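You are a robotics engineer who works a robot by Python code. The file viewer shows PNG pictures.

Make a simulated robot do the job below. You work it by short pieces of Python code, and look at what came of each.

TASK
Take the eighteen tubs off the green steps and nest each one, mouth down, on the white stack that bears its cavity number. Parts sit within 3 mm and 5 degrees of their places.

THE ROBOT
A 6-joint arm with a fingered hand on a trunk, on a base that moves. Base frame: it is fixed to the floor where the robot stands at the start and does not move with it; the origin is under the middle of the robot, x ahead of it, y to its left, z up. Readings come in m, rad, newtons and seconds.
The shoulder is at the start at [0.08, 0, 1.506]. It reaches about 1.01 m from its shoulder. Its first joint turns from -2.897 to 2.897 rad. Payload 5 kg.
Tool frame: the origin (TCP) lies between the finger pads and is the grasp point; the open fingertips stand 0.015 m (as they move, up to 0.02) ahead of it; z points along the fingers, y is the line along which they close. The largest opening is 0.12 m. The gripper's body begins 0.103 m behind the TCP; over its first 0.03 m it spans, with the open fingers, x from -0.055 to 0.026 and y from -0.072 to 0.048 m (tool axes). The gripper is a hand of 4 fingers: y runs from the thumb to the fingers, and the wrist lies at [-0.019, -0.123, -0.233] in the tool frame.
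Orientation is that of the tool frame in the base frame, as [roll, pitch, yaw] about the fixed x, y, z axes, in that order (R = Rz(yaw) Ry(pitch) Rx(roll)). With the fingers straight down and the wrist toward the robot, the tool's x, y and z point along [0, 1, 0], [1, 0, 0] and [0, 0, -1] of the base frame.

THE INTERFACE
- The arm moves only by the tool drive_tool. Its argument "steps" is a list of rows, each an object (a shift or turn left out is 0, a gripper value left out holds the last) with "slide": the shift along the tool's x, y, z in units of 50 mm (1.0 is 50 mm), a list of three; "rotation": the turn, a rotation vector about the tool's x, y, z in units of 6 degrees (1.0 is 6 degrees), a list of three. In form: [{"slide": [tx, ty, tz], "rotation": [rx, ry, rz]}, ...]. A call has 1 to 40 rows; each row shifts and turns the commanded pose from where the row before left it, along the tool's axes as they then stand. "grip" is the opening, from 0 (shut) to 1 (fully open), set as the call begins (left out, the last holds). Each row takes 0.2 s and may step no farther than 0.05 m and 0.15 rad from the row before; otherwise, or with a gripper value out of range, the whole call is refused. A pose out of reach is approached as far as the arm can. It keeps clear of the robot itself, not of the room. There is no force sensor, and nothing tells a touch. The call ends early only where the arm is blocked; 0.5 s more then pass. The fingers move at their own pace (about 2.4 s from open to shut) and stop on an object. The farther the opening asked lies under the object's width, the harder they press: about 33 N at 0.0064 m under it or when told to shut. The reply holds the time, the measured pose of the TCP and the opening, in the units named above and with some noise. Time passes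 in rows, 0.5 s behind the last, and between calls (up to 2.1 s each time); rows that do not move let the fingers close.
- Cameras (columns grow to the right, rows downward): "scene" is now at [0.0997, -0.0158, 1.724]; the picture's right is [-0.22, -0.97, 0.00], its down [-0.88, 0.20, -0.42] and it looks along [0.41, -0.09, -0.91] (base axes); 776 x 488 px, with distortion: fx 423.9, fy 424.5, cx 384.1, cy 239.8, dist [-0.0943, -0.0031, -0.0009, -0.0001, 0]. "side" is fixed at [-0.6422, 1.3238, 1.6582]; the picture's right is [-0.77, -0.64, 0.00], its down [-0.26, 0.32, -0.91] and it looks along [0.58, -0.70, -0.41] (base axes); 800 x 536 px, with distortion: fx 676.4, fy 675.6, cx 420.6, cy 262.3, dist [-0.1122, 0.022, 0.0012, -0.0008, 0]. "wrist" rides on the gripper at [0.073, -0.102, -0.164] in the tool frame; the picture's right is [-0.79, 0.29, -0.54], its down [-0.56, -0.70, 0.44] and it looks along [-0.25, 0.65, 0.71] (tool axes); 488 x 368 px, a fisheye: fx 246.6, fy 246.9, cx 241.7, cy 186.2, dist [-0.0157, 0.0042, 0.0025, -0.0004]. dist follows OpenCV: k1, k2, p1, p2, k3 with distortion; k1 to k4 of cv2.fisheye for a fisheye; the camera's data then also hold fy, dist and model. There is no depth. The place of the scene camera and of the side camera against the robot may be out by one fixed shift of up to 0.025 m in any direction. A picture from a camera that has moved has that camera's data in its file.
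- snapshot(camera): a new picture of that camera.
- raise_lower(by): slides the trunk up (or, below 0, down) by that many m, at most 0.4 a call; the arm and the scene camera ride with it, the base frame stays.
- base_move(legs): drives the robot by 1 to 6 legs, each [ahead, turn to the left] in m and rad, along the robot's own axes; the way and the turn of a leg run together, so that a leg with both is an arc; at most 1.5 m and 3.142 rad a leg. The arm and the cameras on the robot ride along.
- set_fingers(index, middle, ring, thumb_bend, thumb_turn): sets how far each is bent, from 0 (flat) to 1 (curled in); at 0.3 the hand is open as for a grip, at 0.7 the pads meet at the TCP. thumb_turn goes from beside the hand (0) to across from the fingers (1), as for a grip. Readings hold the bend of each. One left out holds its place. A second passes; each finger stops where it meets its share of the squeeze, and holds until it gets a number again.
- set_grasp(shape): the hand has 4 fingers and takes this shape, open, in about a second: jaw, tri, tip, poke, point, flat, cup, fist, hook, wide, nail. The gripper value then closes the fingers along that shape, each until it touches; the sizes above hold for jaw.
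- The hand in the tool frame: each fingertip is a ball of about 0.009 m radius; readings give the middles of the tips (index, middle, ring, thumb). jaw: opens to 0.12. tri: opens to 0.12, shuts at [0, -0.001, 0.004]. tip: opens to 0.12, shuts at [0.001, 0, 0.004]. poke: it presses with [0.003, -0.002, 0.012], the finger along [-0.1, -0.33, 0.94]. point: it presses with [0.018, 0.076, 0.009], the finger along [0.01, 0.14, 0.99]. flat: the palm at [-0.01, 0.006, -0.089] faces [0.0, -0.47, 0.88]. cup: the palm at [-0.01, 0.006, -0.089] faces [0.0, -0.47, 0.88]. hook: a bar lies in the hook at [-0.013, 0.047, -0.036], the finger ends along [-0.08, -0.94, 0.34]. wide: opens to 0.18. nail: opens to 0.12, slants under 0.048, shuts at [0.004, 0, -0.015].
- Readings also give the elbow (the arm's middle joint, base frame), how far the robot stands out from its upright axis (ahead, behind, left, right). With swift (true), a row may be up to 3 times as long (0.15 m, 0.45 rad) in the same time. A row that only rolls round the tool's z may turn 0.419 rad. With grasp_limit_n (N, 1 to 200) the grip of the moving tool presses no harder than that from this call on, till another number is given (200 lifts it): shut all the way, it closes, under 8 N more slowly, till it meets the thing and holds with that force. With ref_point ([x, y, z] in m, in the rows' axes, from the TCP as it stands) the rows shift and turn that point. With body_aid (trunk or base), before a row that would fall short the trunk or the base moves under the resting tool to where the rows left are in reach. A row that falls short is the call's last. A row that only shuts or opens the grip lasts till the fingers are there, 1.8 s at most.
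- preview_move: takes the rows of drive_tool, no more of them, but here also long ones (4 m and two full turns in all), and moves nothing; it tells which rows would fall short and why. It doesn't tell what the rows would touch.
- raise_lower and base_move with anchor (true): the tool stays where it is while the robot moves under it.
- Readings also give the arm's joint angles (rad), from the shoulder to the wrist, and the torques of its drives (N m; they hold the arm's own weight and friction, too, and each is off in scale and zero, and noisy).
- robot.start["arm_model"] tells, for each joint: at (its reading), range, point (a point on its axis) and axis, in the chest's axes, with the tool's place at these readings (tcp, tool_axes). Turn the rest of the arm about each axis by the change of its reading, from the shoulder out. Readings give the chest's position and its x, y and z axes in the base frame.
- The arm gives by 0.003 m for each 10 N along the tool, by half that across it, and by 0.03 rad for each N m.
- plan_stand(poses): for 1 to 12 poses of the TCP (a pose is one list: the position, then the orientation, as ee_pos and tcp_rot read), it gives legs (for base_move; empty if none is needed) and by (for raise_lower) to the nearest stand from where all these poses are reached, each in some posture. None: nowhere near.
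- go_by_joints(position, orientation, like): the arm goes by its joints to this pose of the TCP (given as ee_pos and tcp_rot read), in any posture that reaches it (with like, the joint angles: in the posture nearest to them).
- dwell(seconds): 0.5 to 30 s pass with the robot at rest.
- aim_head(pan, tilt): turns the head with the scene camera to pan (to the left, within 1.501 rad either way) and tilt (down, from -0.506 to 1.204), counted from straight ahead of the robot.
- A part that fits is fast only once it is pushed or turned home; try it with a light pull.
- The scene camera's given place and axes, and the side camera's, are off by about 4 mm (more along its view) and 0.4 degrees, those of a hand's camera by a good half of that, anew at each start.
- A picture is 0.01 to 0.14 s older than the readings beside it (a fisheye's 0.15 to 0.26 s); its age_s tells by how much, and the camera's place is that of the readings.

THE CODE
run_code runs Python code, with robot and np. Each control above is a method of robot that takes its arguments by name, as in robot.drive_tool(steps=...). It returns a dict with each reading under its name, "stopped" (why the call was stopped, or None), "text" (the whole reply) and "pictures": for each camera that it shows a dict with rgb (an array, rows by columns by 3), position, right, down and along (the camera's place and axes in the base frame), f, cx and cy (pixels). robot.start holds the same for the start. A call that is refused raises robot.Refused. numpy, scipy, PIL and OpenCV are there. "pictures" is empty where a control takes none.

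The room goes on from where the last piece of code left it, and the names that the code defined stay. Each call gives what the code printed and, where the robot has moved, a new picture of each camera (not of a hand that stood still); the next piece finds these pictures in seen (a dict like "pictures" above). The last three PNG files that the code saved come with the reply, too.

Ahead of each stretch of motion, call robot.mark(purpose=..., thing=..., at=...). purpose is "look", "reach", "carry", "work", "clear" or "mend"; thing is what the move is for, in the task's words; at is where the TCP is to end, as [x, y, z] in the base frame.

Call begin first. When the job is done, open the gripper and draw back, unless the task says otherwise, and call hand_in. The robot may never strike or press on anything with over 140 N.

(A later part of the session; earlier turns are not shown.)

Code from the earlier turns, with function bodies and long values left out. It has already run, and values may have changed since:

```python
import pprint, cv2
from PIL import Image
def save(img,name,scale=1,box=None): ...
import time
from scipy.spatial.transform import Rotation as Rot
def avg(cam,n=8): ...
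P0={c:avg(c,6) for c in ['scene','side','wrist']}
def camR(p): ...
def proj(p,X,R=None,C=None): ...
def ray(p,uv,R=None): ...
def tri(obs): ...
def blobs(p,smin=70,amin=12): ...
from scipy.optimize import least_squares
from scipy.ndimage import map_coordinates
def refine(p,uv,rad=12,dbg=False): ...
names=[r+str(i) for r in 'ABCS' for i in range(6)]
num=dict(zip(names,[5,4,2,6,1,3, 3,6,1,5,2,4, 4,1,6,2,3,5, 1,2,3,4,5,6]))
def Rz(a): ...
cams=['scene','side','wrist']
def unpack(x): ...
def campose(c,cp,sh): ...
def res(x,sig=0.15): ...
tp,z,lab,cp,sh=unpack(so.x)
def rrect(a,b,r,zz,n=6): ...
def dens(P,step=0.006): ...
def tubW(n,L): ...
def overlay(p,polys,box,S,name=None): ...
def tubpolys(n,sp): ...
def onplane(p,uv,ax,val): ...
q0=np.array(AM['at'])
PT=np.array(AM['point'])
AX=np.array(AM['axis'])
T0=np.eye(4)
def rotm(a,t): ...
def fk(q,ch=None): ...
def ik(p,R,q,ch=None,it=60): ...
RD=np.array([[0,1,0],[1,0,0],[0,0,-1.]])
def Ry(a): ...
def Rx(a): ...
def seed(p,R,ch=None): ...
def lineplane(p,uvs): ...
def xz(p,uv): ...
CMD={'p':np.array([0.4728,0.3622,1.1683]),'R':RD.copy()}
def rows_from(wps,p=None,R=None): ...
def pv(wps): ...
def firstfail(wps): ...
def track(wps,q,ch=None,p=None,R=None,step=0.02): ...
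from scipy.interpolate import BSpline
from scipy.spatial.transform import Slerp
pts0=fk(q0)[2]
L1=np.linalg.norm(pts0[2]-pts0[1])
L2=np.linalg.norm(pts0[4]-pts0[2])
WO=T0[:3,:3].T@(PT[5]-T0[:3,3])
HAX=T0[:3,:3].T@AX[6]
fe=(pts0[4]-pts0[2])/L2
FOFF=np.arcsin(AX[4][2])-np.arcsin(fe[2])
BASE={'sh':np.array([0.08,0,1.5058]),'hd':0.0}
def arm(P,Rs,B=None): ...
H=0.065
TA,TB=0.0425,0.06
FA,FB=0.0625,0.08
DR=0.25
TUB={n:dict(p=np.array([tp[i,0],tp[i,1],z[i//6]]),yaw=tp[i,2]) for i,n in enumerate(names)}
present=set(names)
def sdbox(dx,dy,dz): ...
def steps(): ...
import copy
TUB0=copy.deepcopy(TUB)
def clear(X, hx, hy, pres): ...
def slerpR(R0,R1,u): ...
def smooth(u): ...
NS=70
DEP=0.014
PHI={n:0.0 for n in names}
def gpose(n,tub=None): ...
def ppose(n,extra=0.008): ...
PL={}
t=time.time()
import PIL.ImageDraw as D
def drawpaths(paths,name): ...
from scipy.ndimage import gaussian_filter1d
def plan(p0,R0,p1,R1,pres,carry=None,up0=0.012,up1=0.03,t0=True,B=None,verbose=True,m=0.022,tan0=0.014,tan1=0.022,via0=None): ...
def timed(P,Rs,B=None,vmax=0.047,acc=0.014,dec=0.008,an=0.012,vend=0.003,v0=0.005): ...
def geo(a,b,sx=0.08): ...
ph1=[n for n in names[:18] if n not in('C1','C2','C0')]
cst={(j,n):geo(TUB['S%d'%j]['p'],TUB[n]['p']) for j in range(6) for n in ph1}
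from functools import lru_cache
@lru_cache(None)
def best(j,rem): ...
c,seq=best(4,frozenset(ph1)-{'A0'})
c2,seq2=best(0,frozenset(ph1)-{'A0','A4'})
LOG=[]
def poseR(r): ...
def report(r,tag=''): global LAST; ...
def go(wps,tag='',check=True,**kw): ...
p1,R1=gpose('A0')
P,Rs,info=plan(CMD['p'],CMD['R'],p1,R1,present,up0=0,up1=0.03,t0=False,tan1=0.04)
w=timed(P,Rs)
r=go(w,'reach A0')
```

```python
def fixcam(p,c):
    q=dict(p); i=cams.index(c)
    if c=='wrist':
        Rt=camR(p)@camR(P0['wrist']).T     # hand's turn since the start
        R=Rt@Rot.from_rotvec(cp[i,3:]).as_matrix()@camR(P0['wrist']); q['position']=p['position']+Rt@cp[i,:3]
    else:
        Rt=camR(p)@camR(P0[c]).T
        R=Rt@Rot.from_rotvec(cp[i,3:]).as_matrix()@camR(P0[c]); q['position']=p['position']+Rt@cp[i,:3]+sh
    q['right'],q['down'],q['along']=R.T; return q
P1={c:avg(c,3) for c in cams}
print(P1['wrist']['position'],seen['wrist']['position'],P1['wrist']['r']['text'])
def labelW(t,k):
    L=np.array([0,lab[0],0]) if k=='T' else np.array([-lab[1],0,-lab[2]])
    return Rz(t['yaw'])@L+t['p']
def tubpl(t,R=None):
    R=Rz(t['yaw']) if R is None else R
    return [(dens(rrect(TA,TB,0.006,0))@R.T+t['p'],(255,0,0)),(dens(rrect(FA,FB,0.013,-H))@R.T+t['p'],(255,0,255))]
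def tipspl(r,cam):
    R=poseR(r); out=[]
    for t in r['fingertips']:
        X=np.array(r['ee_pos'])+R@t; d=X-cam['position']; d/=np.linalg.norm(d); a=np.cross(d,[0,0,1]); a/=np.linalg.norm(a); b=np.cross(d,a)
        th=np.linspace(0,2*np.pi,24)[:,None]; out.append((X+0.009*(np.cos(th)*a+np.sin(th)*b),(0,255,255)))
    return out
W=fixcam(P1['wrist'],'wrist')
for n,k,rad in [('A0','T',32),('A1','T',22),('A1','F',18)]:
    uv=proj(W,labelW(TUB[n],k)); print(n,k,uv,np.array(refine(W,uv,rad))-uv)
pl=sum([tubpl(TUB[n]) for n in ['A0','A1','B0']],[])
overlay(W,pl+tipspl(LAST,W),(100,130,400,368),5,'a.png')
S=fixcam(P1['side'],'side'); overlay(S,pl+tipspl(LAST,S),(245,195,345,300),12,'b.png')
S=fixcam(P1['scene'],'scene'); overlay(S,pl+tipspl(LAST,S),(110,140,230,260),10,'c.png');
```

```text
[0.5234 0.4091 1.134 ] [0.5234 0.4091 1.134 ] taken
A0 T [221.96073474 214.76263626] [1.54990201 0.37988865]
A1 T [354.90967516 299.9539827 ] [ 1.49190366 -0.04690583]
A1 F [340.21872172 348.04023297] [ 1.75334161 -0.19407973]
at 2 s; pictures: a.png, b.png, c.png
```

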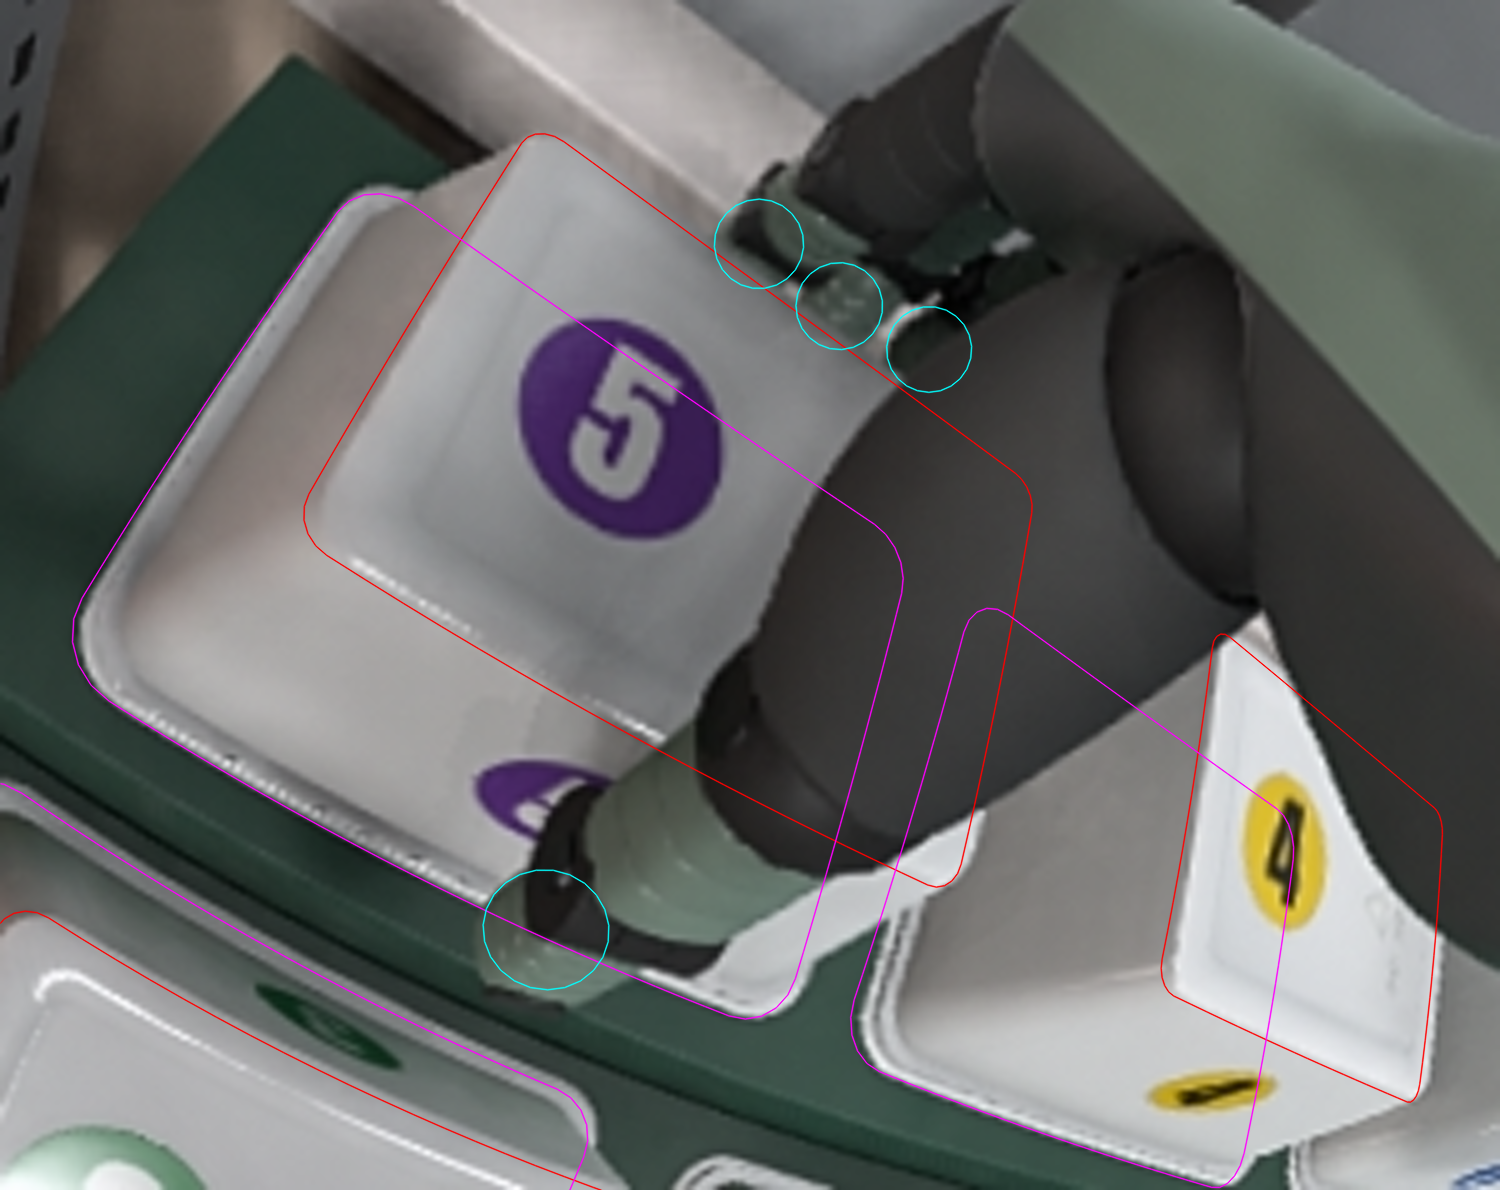

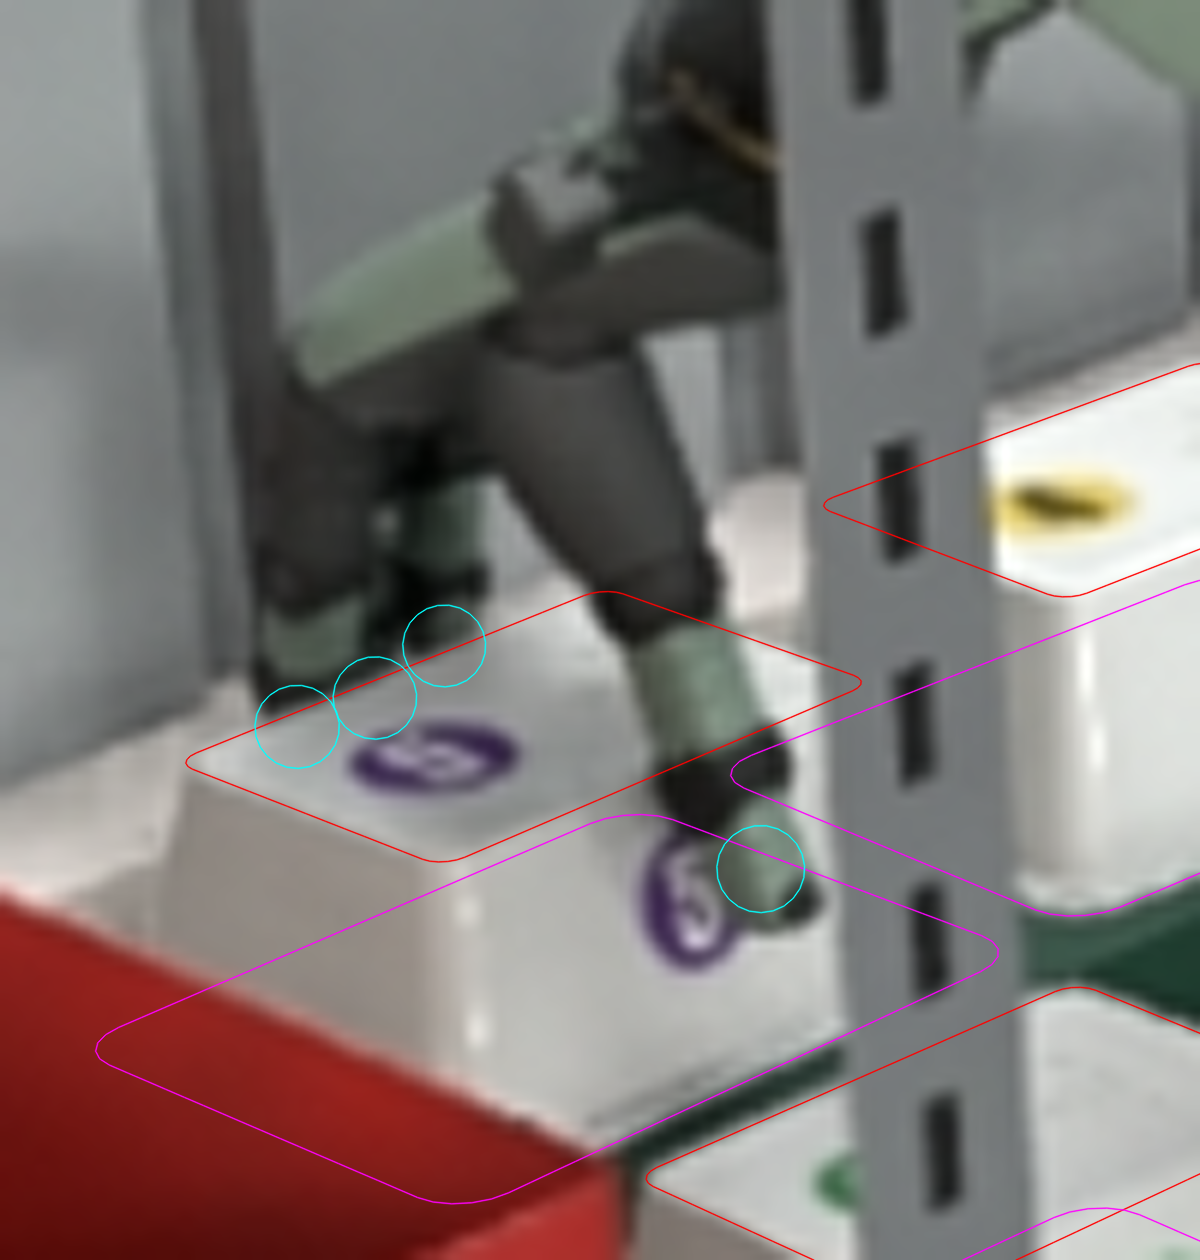

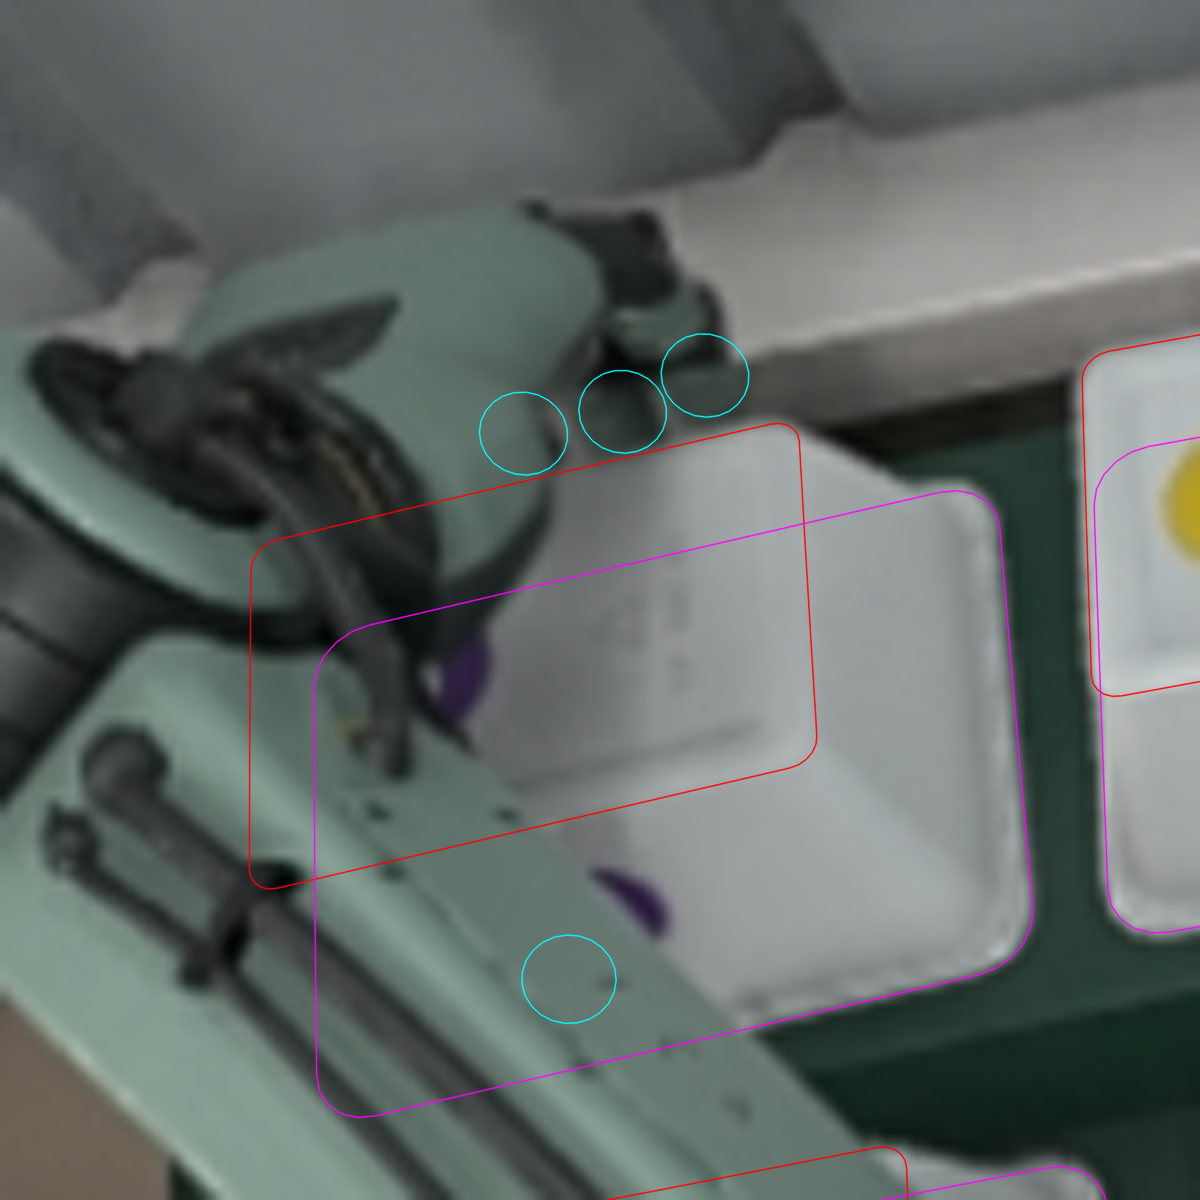

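```python
def grip(g,tag='',**kw):
    r=robot.drive_tool(steps=[{}],grip=g,**kw); report(r,tag); print('   tips',r['fingertips']); return r
uvA=np.array(refine(W,(223.5,215),32))
r=grip(0,'close',grasp_limit_n=8)
P2={c:avg(c,2) for c in cams}
W2=fixcam(P2['wrist'],'wrist')
uvB=np.array(refine(W2,(223.5,215),32)); print(uvA,uvB)
print(onplane(W,uvA,2,z[0]),onplane(W2,uvB,2,z[0]))
overlay(W2,pl+tipspl(LAST,W2),(100,130,400,368),5,'a.png')
S=fixcam(P2['side'],'side'); overlay(S,pl+tipspl(LAST,S),(245,195,345,300),12,'b.png')
S=fixcam(P2['scene'],'scene'); overlay(S,pl+tipspl(LAST,S),(110,140,230,260),10,'c.png');
```

```text
close t 4.3 stopped None pos [0.6275, 0.3378, 0.9705] err mm [ 0.  -0.4  1.5] deg [-0.06  0.15  0.14] w 0.0909 chest [-0.0008, 0.0004, 1.5057]
   tips [[0.0084, 0.0547, 0.0039], [-0.0146, 0.0555, 0.0052], [-0.036, 0.0537, 0.0002], [0.0009, -0.0526, 0.0039]]
[223.51395412 215.14670801] [223.34385921 216.98157972]
[0.62742747 0.36248146 0.98298944] [0.6262824  0.36201043 0.98298944]
at 4 s; pictures: scene, wrist, side, a.png, b.png, c.png
```

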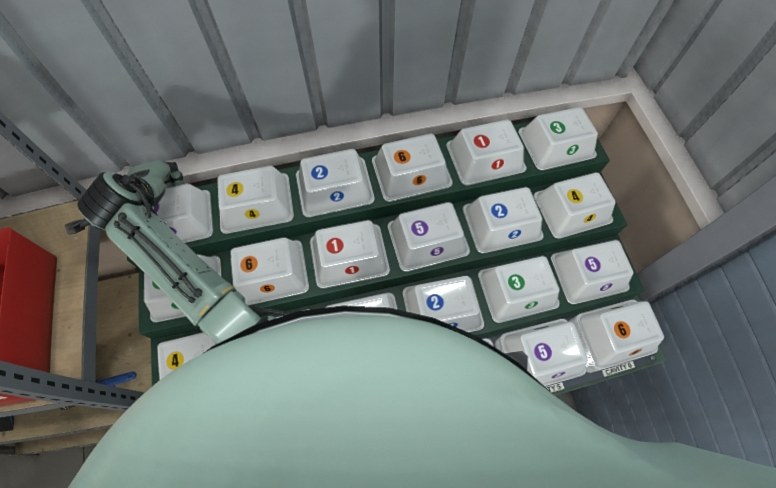

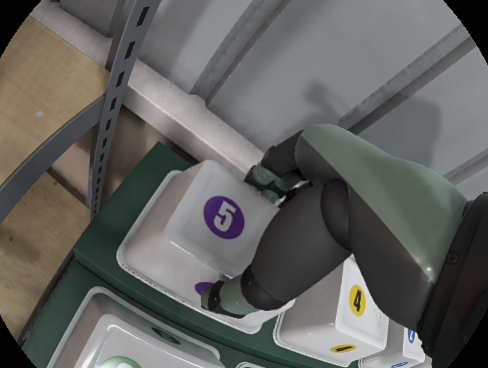

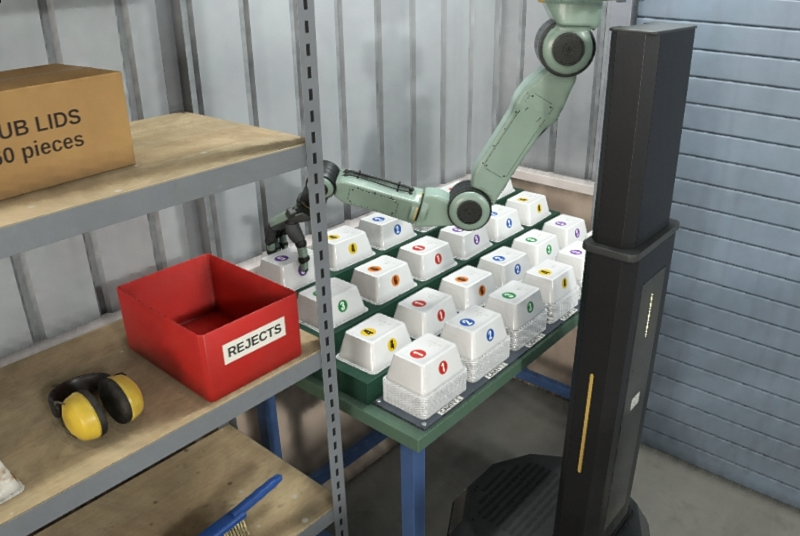

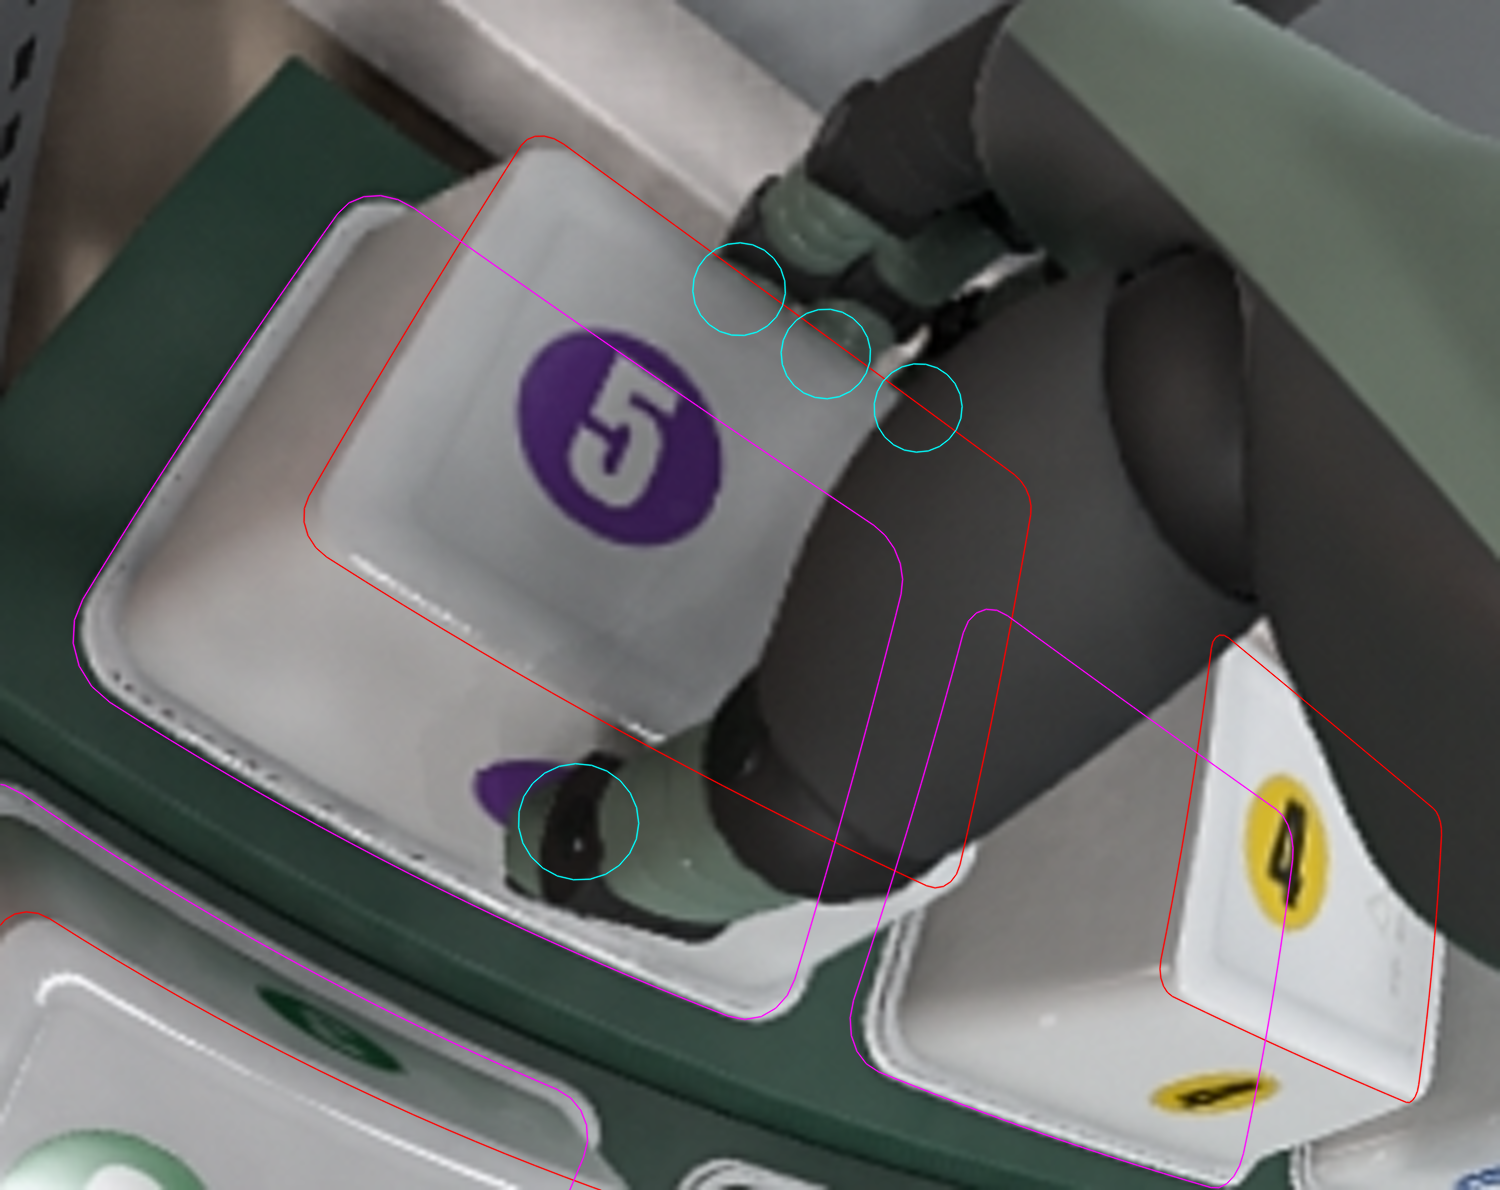

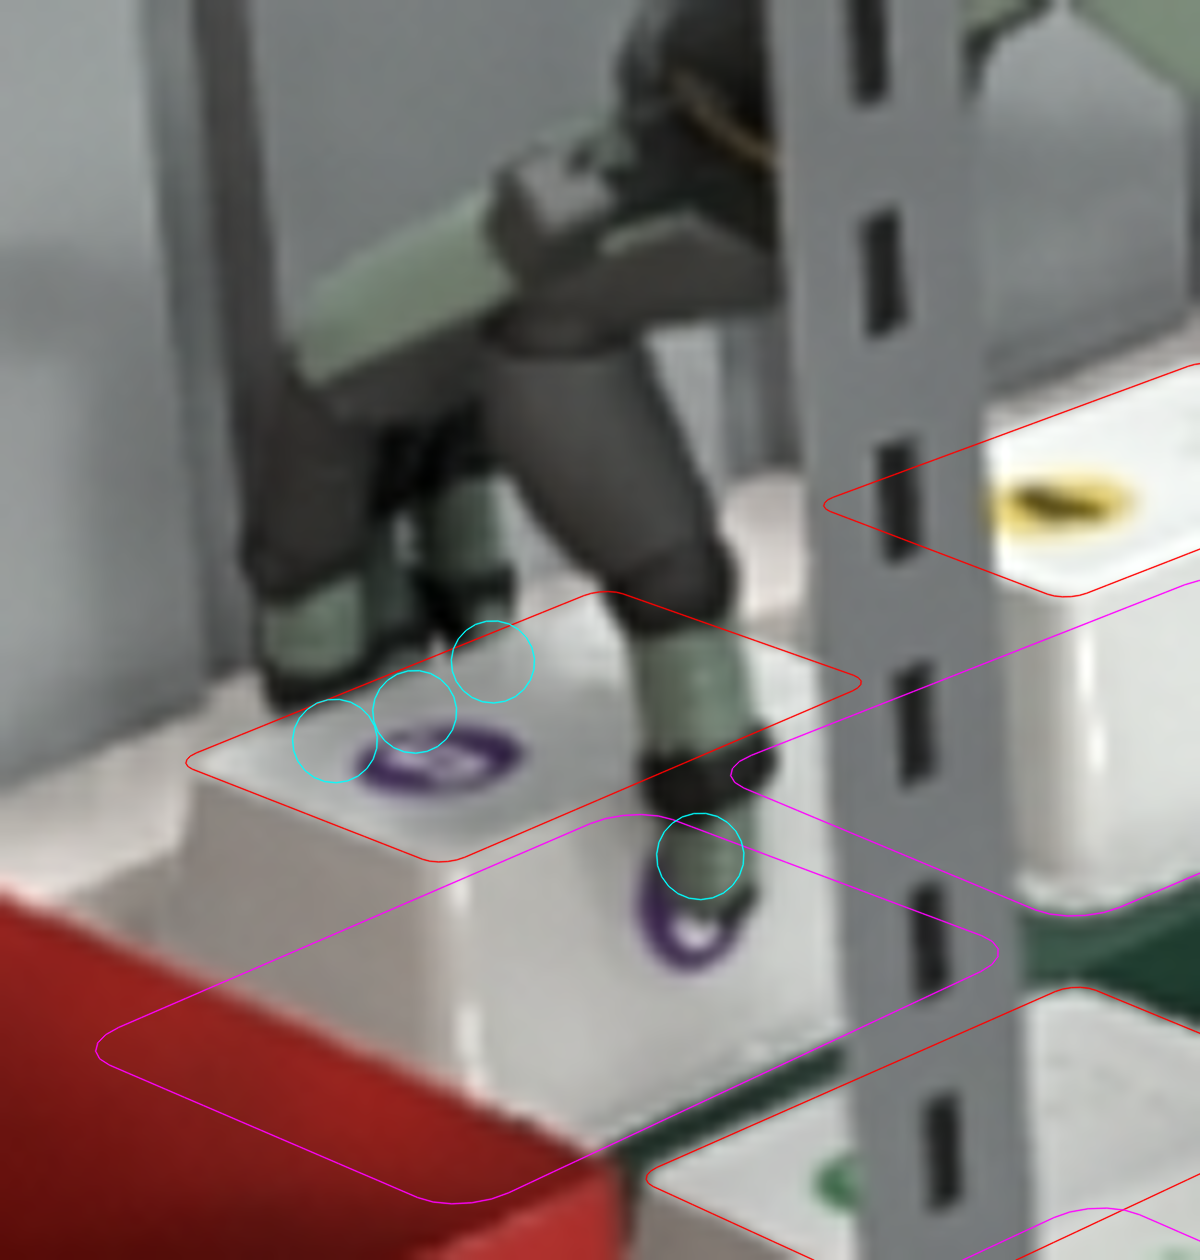

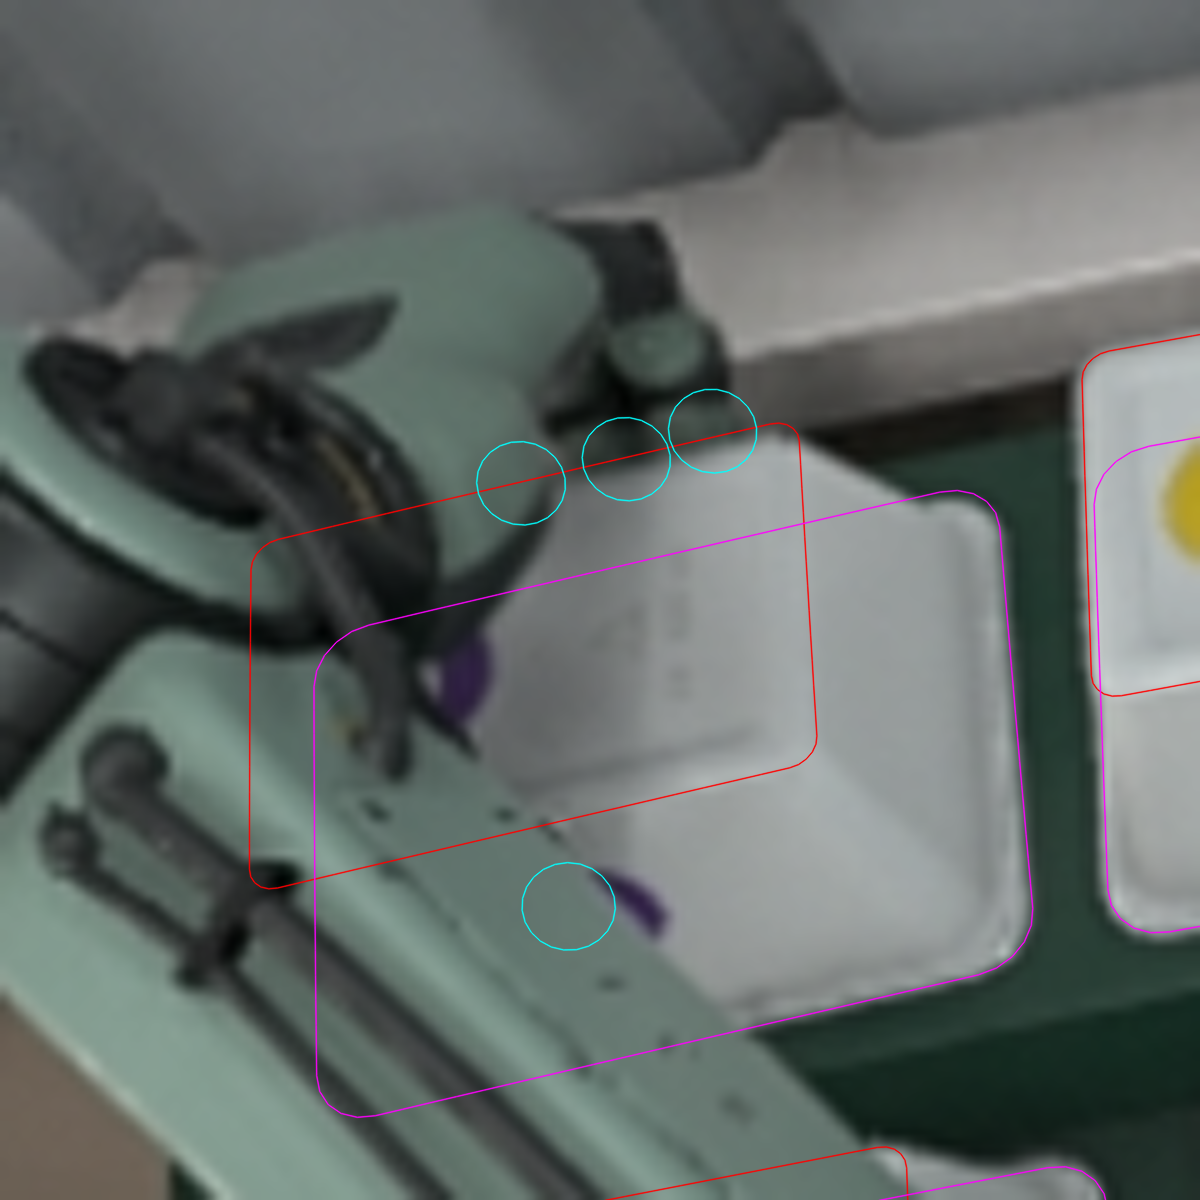

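```python
def gray(p): 
    im=p.get('f32',p['rgb'].astype(np.float32)); return im.min(-1)
def edgeoff(p,X,N,rng=0.005,pol=-1):
    # offset (m) along N of the strongest bright->dark (outward) edge for each model point X
    g=gray(p); t=np.linspace(-rng,rng,81); out=[];st=[]
    for x,n in zip(X,N):
        uv=proj(p,x+t[:,None]*n); v=map_coordinates(g,[uv[:,1],uv[:,0]],order=3,mode='nearest')
        d=pol*np.gradient(gaussian_filter1d(v,2)); i=np.argmax(d[3:-3])+3
        lo,hi=max(0,i-8),min(81,i+9); ww=np.maximum(d[lo:hi]-0.4*d[i],0)
        out.append((t[lo:hi]*ww).sum()/(ww.sum()+1e-9)); st.append(d[i])
    return np.array(out),np.array(st)
t=TUB['A0']; R=Rz(t['yaw'])
def seg(a,b,n,nn=8): return np.linspace(a,b,nn)@R.T+t['p'],np.tile(R@np.array(n,float),(nn,1))
for nm,(X,N) in {'near flange':seg([-FA,0.06,-H],[-FA,0.0,-H],[-1,0,0]),'left flange':seg([-0.045,FB,-H],[0.045,FB,-H],[0,1,0]),'far top':seg([TA,0.05,0],[TA,0.0,0],[1,0,0])}.items():
    a,_=edgeoff(W,X,N); b,_=edgeoff(W2,X,N); print(nm,np.round(a*1e3,1),np.round((b-a)*1e3,1))
Sa=fixcam(P1['scene'],'scene'); Sb=fixcam(P2['scene'],'scene')
for nm,(X,N) in {'near flange':seg([-FA,-0.02,-H],[-FA,-0.06,-H],[-1,0,0]),'right flange':seg([-0.045,-FB,-H],[0.045,-FB,-H],[0,-1,0]),'far flange':seg([FA,-0.062,-H],[FA,-0.068,-H],[1,0,0],3)}.items():
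    a,_=edgeoff(Sa,X,N,0.007); b,_=edgeoff(Sb,X,N,0.007); print(nm,np.round(a*1e3,1),np.round((b-a)*1e3,1))
d=np.clip(128+2*(P2['wrist']['f32']-P1['wrist']['f32']),0,255).astype(np.uint8); save(d,'a.png',4,(100,130,400,368))
print(LAST['text'])
```

```text
near flange [ 0.1 -0.2 -0.2 -0.4 -0.5 -0.3 -0.5 -0.6] [-1.2 -1.3 -1.1 -0.8 -0.6 -0.9 -0.3 -0.4]
left flange [-1.  -0.8 -0.8 -0.6 -0.4 -0.4 -0.3 -0.3] [ 0.5  0.2  0.1 -0.1 -0.3 -0.5 -0.8 -0.8]
far top [ 1.6  1.9  3.5 -3.4  2.5  4.3  3.   2.7] [-1.8 -2.6 -3.7  1.2 -4.4 -3.1 -0.2 -3.5]
near flange [ 0.9  0.2 -0.   0.6  0.1  0.   0.3 -0.3] [-0.4  0.   0.2  0.1 -0.   0.7  0.2  0.5]
right flange [ 0.  -0.6 -0.3 -0.8 -0.3 -0.5 -0.2 -0.6] [-0.6 -0.3 -0.1  0.   0.2  0.4  0.5  0.8]
far flange [3.5 3.5 2.9] [-4.6 -5.4 -5.4]
time_s: 4.3
ee_pos: [0.6275, 0.3378, 0.9705]
tcp_rot: [-3.139, 0.001, 1.596]
grip_width: 0.0909
shape: jaw
bend: [0.39, 0.39, 0.41, 0.4, 0.99]
fingertips: [[0.0084, 0.0547, 0.0039], [-0.0146, 0.0555, 0.0052], [-0.036, 0.0537, 0.0002], [0.0009, -0.0526, 0.0039]]
joint angles: [-0.639, 0.394, 0.0, 1.459, -0.365, -1.321, 0.606]
joint torques: [1.62, 24.08, -1.31, 7.98, -0.84, 1.0, 0.05]
elbow: [0.2369, 0.1121, 1.1444]
joints allow a turn about the tool's z of: [1.396, -2.094]
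trunk travel left (down, up): [-0.785, 0.055]
robot x, y, heading: [-0.0007, 0.0011, 0.007]
stands out: [0.715, 0.296, 0.426, 0.338]
chest position: [-0.0008, 0.0004, 1.5057]
chest axes: [[1.0, 0.0, -0.0001], [0.0, 1.0, -0.0001], [0.0001, 0.0001, 1.0]]
head pan, tilt: [-0.225, 1.138]
at 4 s; pictures: a.png
```

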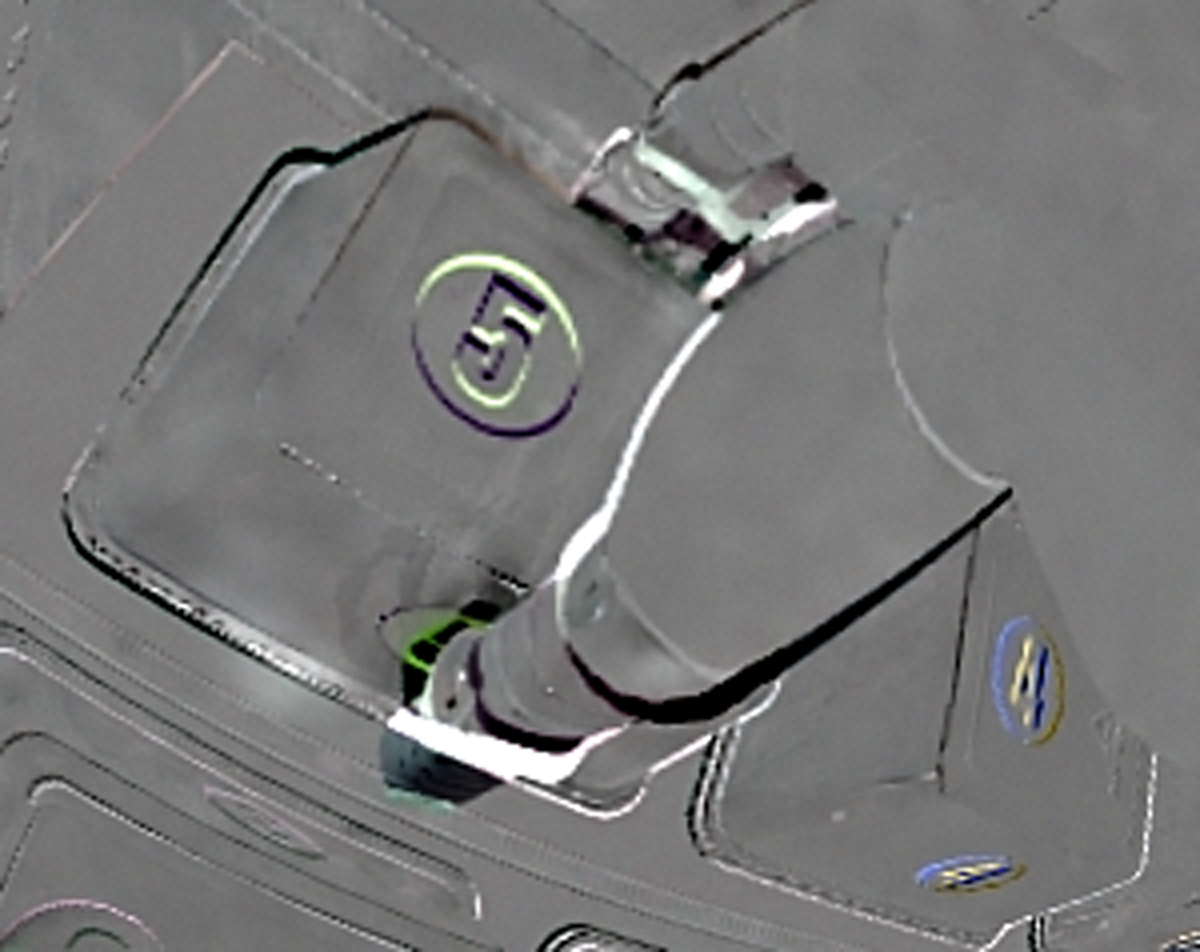

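```python
present.discard('A0')
XO=0.0015
s=TUB['S4']
p1=s['p']+[XO,0,-DEP+0.012]
robot.mark(purpose='carry',thing='tub 5 to stack 5',at=p1.tolist())
p=CMD['p'].copy()
r=go([(p+[0,0,0.004],CMD['R']),(p+[0,0,0.012],CMD['R'])],'lift',grasp_limit_n=5)
print(r['fingertips'])
P3={c:avg(c,2) for c in ['wrist','side']}
W3=fixcam(P3['wrist'],'wrist')
print(uvA,uvB,refine(W3,(223.5,215),32))
tt=copy.deepcopy(TUB['A0']); tt['p']=tt['p']+np.array(r['ee_pos'])-[0.6275,0.3378,0.9705]
overlay(W3,tubpl(tt)+tipspl(LAST,W3),(100,130,400,368),5,'a.png')
S=fixcam(P3['side'],'side'); overlay(S,tubpl(tt)+tipspl(LAST,S),(245,195,345,300),10,'b.png');
```

```text
lift (2 rows) t 5.2 stopped None pos [0.6265, 0.3381, 0.9802] err mm [-1.  -0.1 -0.8] deg [-0.06  0.15  0.14] w 0.0886 chest [-0.0008, 0.0004, 1.5057]
[[0.0079, 0.0535, 0.0054], [-0.0139, 0.0545, 0.0052], [-0.0364, 0.0535, 0.0001], [0.0, -0.0527, 0.0023]]
[223.51395412 215.14670801] [223.34385921 216.98157972] (np.float64(222.89455475961068), np.float64(217.35591652353622))
at 5 s; pictures: scene, wrist, side, a.png, b.png
```

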